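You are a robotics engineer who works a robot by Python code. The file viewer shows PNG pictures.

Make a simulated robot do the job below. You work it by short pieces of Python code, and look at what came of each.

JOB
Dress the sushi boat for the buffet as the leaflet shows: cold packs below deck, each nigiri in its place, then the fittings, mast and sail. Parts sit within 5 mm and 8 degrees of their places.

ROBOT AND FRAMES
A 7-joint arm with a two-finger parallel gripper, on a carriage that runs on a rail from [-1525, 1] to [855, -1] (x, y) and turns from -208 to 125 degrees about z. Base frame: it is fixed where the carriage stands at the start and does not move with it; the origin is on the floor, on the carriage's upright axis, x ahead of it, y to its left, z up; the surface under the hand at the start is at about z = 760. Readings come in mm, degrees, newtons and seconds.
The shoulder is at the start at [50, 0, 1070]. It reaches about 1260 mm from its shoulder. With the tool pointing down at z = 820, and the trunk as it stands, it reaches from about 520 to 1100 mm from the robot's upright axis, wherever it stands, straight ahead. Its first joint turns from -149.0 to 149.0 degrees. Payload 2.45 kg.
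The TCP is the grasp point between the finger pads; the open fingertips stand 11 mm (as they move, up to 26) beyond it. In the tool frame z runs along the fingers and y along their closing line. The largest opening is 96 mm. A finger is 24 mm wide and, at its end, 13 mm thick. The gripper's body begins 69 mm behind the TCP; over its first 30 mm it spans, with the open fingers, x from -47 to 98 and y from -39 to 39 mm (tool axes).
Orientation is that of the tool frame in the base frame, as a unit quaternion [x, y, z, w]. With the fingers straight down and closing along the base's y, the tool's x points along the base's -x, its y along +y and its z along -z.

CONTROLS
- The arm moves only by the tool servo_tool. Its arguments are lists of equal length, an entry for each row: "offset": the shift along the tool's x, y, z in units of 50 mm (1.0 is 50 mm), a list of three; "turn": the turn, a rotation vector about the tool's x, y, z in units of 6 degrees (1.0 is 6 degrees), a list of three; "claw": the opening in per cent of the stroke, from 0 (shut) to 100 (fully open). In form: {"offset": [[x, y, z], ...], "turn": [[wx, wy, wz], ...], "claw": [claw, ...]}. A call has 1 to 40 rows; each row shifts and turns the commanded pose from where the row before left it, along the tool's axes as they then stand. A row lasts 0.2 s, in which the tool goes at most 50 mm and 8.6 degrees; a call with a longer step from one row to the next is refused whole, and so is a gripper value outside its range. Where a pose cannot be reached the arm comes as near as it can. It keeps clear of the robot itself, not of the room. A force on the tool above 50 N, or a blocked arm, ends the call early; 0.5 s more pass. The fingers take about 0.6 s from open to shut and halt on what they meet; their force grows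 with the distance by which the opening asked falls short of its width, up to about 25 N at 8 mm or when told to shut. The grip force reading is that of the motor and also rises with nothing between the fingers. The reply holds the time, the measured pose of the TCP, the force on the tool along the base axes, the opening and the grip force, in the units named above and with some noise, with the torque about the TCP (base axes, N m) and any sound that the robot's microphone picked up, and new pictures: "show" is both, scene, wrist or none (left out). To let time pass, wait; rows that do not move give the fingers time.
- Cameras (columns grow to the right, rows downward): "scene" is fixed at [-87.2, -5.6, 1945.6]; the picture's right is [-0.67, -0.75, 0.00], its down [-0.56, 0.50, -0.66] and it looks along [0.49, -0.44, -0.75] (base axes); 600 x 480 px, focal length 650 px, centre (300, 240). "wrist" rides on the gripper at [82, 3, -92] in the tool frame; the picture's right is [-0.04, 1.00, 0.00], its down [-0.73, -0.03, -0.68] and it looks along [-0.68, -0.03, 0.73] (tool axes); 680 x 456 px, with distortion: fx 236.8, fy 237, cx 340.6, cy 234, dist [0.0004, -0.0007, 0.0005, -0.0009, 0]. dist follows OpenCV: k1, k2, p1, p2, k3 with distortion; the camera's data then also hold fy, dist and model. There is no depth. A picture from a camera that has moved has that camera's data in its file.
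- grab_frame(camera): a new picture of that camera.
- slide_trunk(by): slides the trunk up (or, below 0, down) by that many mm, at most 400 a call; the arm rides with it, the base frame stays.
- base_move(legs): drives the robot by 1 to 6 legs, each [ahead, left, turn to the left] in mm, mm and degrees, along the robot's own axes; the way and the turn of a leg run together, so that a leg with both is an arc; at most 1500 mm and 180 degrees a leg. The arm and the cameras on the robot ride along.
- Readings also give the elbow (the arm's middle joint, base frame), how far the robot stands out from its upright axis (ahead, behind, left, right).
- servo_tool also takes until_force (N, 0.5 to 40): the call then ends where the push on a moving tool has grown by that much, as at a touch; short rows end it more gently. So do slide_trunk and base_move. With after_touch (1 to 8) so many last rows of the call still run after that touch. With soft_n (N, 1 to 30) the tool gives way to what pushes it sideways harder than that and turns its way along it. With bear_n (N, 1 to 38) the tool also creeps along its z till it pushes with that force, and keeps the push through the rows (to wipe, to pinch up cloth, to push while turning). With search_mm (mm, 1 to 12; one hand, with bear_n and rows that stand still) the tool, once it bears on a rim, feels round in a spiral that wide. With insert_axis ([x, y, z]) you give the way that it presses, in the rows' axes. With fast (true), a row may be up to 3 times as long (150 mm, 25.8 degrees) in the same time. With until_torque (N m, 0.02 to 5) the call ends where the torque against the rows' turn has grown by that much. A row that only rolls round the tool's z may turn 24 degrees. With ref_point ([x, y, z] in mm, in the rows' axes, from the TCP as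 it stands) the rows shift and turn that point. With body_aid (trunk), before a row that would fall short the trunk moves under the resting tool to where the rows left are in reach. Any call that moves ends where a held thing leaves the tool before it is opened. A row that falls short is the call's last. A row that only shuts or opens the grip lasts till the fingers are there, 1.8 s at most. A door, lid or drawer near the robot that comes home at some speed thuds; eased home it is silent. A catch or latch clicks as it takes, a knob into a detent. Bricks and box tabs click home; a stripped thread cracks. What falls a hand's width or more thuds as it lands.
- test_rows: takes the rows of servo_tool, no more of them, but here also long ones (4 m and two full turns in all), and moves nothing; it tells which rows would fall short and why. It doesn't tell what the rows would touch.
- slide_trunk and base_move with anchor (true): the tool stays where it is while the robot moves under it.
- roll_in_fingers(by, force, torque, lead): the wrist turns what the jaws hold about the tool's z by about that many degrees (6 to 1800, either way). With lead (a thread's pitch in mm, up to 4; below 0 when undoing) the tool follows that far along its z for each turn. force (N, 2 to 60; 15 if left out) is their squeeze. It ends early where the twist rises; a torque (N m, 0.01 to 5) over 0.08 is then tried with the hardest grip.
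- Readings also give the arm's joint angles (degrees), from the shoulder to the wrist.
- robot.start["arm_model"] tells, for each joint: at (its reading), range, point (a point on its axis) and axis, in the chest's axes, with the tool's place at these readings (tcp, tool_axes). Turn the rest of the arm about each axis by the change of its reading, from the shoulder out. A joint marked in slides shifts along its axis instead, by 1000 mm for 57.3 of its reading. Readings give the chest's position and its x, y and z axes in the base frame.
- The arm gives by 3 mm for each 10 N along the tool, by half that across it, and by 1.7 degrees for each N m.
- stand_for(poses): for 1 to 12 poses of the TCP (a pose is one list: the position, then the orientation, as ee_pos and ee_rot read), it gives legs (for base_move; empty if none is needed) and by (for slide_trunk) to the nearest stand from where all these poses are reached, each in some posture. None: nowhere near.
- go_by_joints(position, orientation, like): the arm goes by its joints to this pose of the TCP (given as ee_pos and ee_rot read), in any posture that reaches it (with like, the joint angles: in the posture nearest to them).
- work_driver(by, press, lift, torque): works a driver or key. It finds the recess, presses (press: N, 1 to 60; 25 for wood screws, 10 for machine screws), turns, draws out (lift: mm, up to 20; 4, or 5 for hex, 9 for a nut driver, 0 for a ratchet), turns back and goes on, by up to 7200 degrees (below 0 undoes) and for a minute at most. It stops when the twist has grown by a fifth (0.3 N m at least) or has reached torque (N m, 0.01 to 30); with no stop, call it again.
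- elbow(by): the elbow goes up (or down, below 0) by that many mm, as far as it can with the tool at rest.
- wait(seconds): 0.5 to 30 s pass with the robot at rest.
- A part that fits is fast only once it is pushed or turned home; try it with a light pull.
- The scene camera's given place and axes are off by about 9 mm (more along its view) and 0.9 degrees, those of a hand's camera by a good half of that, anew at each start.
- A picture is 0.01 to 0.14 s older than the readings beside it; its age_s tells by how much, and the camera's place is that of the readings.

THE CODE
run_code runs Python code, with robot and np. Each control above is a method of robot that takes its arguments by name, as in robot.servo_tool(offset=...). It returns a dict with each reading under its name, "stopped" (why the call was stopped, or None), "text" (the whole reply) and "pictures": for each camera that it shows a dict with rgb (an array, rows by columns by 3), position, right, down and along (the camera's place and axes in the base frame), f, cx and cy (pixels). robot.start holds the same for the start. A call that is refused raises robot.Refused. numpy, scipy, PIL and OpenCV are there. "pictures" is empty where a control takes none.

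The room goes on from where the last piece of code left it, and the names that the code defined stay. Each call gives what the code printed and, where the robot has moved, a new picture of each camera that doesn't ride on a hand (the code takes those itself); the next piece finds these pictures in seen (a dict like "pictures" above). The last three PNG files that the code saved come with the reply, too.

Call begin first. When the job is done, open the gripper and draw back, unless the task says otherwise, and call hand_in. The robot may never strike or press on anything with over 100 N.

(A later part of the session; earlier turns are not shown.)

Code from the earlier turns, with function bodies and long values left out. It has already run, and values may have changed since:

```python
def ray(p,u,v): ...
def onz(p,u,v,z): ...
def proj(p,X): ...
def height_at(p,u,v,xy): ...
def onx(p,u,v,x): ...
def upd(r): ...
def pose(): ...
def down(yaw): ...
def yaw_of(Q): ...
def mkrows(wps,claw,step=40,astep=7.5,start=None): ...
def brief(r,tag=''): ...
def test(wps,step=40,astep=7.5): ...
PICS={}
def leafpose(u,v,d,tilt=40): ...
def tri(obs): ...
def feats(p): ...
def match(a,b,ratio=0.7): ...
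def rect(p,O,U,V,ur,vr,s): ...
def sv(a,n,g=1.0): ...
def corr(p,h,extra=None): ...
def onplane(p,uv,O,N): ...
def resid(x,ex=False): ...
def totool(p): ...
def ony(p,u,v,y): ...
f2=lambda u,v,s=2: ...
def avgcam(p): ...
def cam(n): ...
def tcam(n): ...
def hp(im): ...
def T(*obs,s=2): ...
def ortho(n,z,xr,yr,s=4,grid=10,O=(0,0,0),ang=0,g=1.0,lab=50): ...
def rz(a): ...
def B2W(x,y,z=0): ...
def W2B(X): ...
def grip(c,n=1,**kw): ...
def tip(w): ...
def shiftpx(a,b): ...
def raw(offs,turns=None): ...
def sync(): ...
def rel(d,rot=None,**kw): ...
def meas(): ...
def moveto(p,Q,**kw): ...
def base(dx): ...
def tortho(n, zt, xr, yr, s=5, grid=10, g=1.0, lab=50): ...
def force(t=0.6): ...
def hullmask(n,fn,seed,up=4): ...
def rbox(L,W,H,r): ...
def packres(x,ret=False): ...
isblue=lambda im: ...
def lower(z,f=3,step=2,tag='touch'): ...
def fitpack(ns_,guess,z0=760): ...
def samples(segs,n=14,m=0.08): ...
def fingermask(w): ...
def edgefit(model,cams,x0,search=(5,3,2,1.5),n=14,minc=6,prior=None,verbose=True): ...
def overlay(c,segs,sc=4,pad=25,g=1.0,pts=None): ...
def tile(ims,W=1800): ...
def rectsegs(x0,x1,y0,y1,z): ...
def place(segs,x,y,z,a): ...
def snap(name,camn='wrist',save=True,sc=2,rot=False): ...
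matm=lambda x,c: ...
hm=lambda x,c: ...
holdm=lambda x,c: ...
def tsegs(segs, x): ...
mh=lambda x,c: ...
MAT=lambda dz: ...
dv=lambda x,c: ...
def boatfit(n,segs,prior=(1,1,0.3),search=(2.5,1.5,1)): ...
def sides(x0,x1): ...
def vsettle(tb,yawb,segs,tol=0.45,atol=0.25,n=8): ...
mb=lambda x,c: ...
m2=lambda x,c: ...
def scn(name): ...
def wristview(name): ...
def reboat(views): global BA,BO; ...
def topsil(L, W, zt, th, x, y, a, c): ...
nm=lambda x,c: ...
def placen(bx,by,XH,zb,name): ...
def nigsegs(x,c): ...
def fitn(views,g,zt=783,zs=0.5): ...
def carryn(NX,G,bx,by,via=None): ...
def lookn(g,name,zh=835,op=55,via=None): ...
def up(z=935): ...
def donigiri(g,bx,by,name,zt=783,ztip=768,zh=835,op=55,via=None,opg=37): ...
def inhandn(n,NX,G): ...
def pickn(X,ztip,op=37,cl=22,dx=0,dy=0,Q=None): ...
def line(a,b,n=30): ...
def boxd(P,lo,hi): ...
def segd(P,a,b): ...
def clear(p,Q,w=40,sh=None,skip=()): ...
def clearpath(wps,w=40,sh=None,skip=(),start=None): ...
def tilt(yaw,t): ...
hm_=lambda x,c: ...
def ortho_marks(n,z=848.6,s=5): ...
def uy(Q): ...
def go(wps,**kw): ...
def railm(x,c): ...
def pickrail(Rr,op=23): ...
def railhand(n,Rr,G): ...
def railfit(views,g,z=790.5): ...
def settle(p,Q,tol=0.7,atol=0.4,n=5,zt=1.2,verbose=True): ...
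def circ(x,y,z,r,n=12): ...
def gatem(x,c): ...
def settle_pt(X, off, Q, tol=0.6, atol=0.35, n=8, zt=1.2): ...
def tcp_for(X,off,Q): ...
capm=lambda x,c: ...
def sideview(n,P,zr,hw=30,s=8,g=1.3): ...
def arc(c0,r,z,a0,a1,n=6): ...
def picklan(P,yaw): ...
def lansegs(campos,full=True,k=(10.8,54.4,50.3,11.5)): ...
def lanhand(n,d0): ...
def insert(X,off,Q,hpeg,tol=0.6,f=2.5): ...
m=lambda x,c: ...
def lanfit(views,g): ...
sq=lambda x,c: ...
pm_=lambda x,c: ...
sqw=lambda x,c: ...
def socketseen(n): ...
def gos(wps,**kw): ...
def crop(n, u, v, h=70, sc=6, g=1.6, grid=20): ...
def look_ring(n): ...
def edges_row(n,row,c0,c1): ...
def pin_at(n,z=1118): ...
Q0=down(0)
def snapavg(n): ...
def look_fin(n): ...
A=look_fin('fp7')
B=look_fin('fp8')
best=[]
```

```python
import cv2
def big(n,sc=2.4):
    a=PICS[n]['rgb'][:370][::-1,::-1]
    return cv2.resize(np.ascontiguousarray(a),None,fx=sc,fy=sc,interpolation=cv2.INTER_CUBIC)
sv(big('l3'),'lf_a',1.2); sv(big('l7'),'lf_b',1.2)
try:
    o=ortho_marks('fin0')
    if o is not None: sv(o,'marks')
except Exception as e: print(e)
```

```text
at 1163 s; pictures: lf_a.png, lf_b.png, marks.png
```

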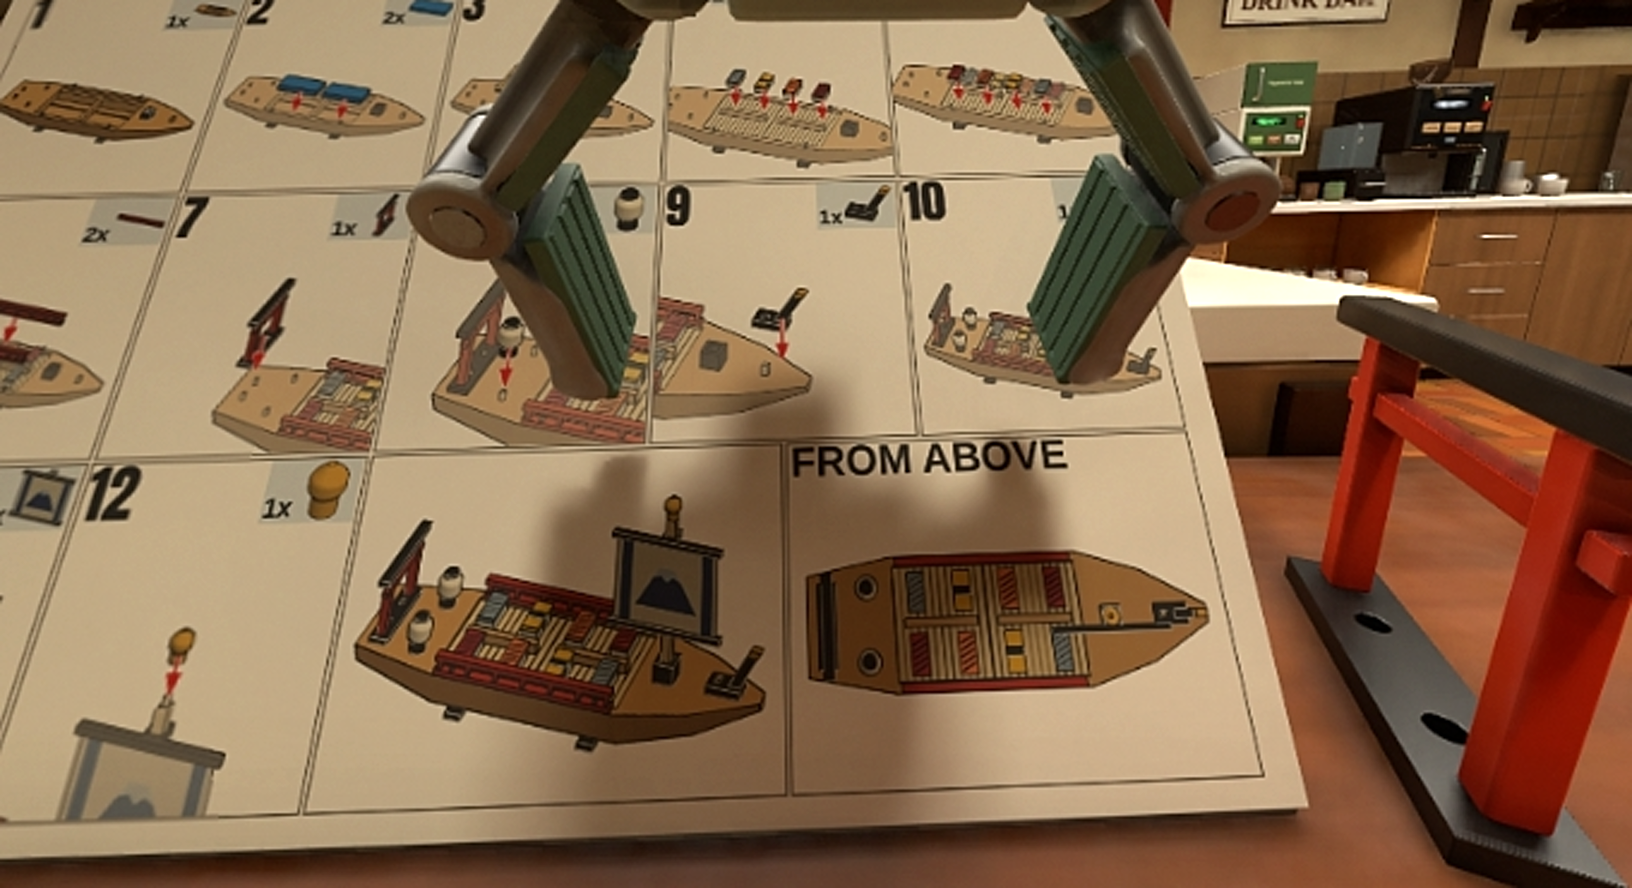

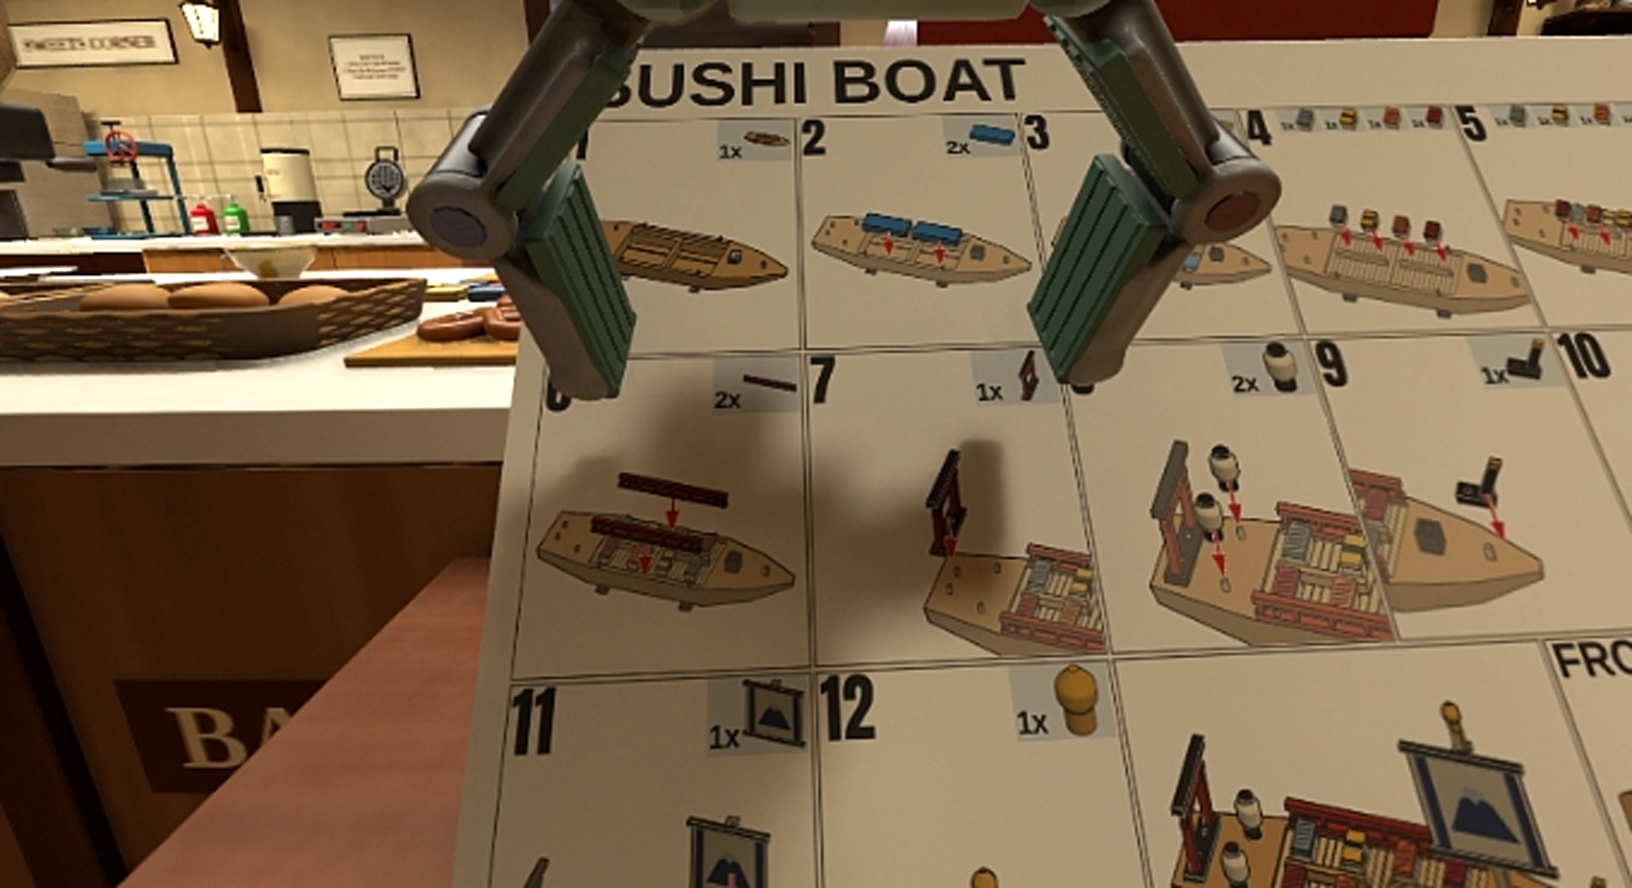

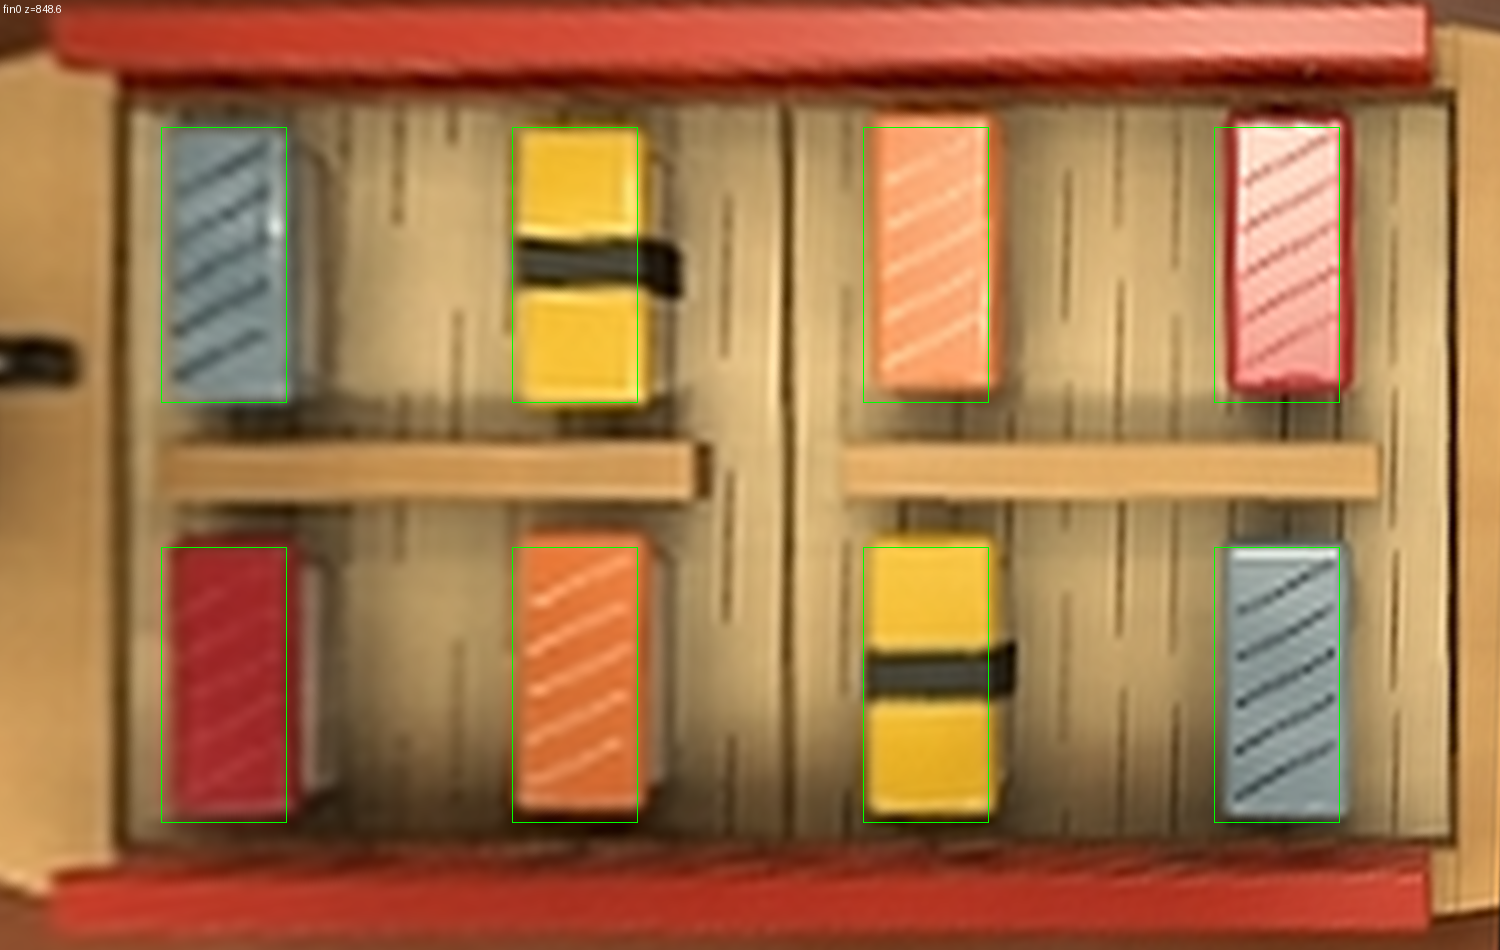

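```python
gos([([930,-450,1230],down(0)),([820,-100,1230],down(20))],claw=100)
s1=robot.grab_frame(camera='scene')['pictures']['scene']['rgb']
r=robot.wait(seconds=20); print(r['text'])
s2=robot.grab_frame(camera='scene')['pictures']['scene']['rgb']
f=lambda a: cv2.resize(a[110:330,100:340],None,fx=3.6,fy=3.6,interpolation=cv2.INTER_CUBIC)
sv(np.hstack([f(s1),f(s2)]),'final')
s0=robot.start['pictures']['scene']['rgb']
sv(np.hstack([cv2.resize(a,None,fx=1.5,fy=1.5,interpolation=cv2.INTER_CUBIC) for a in (s0,s2)]),'startend')
```

```text
t 1165.7 pos [ 818.8  -98.4 1232.4] yaw 19.8 z [  -0.2   -0.  -100. ] F [0.2, -0.1, -0.2] w 95.6 gf 0.0 J [6.7, 108.0, 9.9, 9.9, -0.2, -108.0, 153.0] stop None []
time: 1185.7
ee_pos: [818.9, -98.3, 1232.4]
ee_rot: [0.985, 0.172, -0.001, 0.0]
force: [-0.7, -0.2, -0.9]
mean force: [0.0, -0.03, -0.03]
moment: [0.01, 0.0, 0.03]
grip_width: 95.6
gripper_force: 0.1
joint angles: [6.8, 107.9, 9.9, 9.9, 0.0, -108.0, 153.0]
elbow: [724.2, -88.6, 1417.9]
trunk travel left (down, up): [-706.0, 4.0]
robot x, y, heading: [7.2, 2.3, -0.8]
stands out: [1056.0, 1746.0, 261.0, 219.0]
chest position: [11.0, -0.3, 1201.1]
chest axes: [[1.0, -0.0095, 0.0], [0.0095, 1.0, 0.0], [0.0, 0.0, 1.0]]
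at 1186 s; pictures: scene, final.png, startend.png
```

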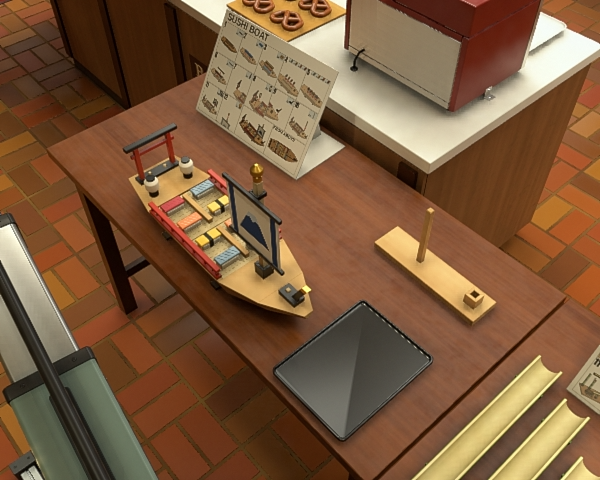

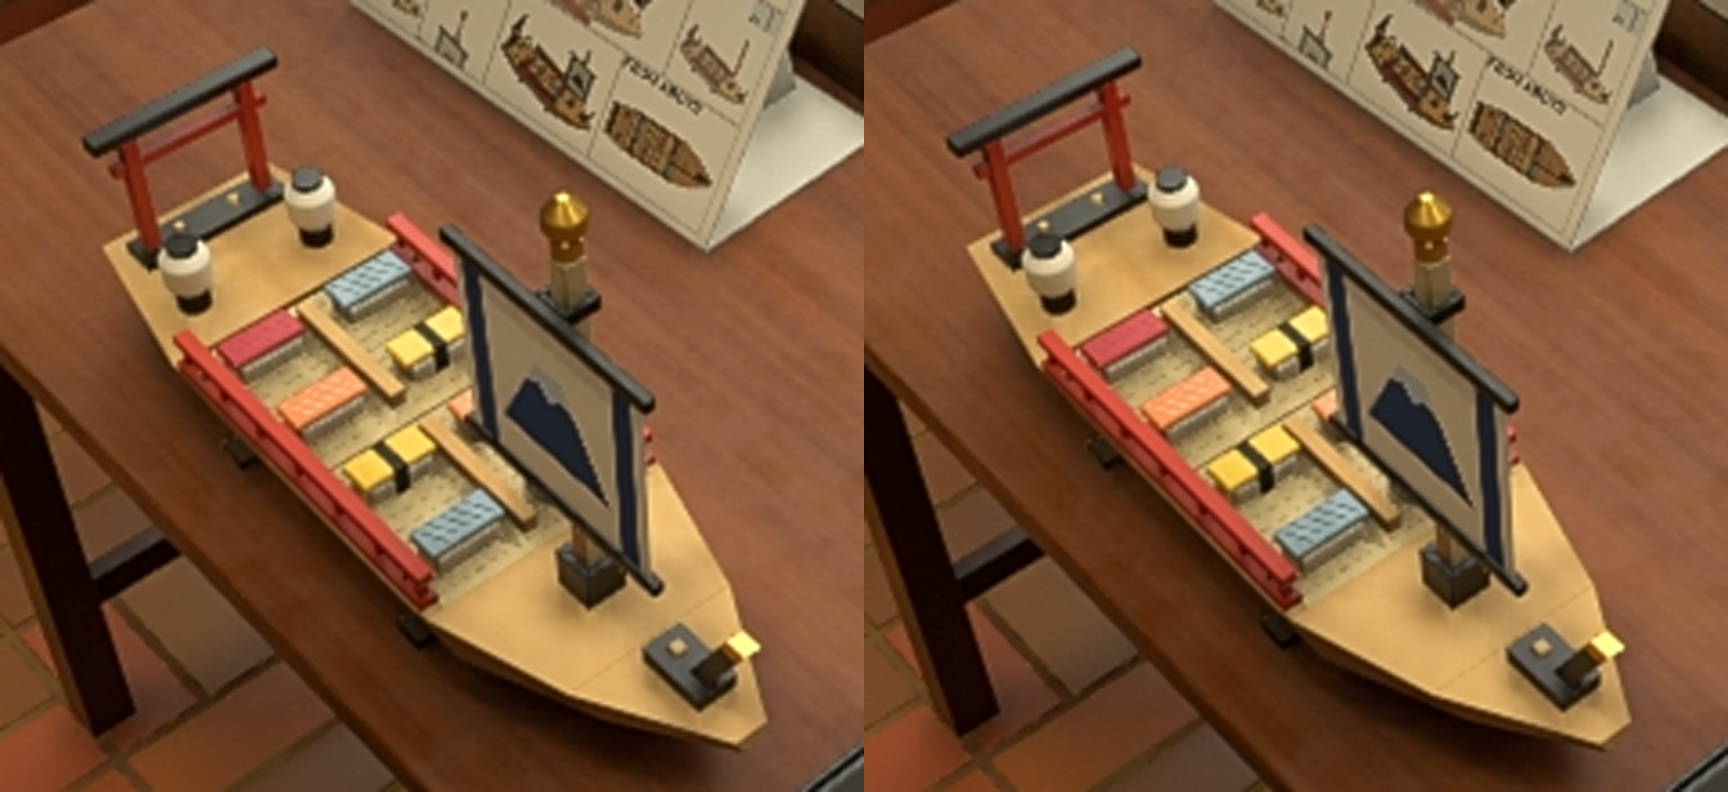

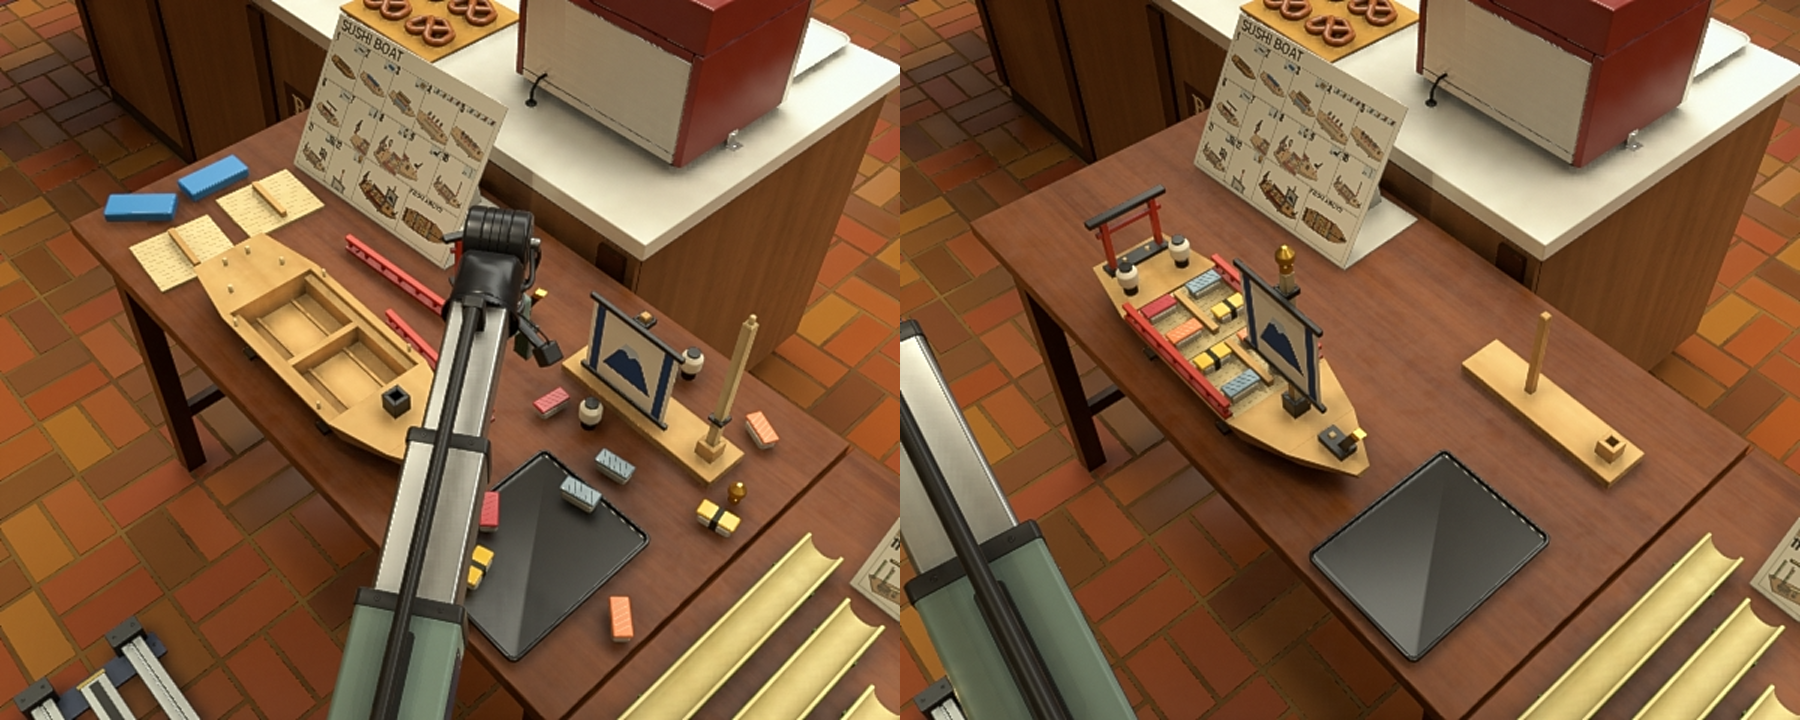

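Request:
hand_in()

```text
Handed in.
```

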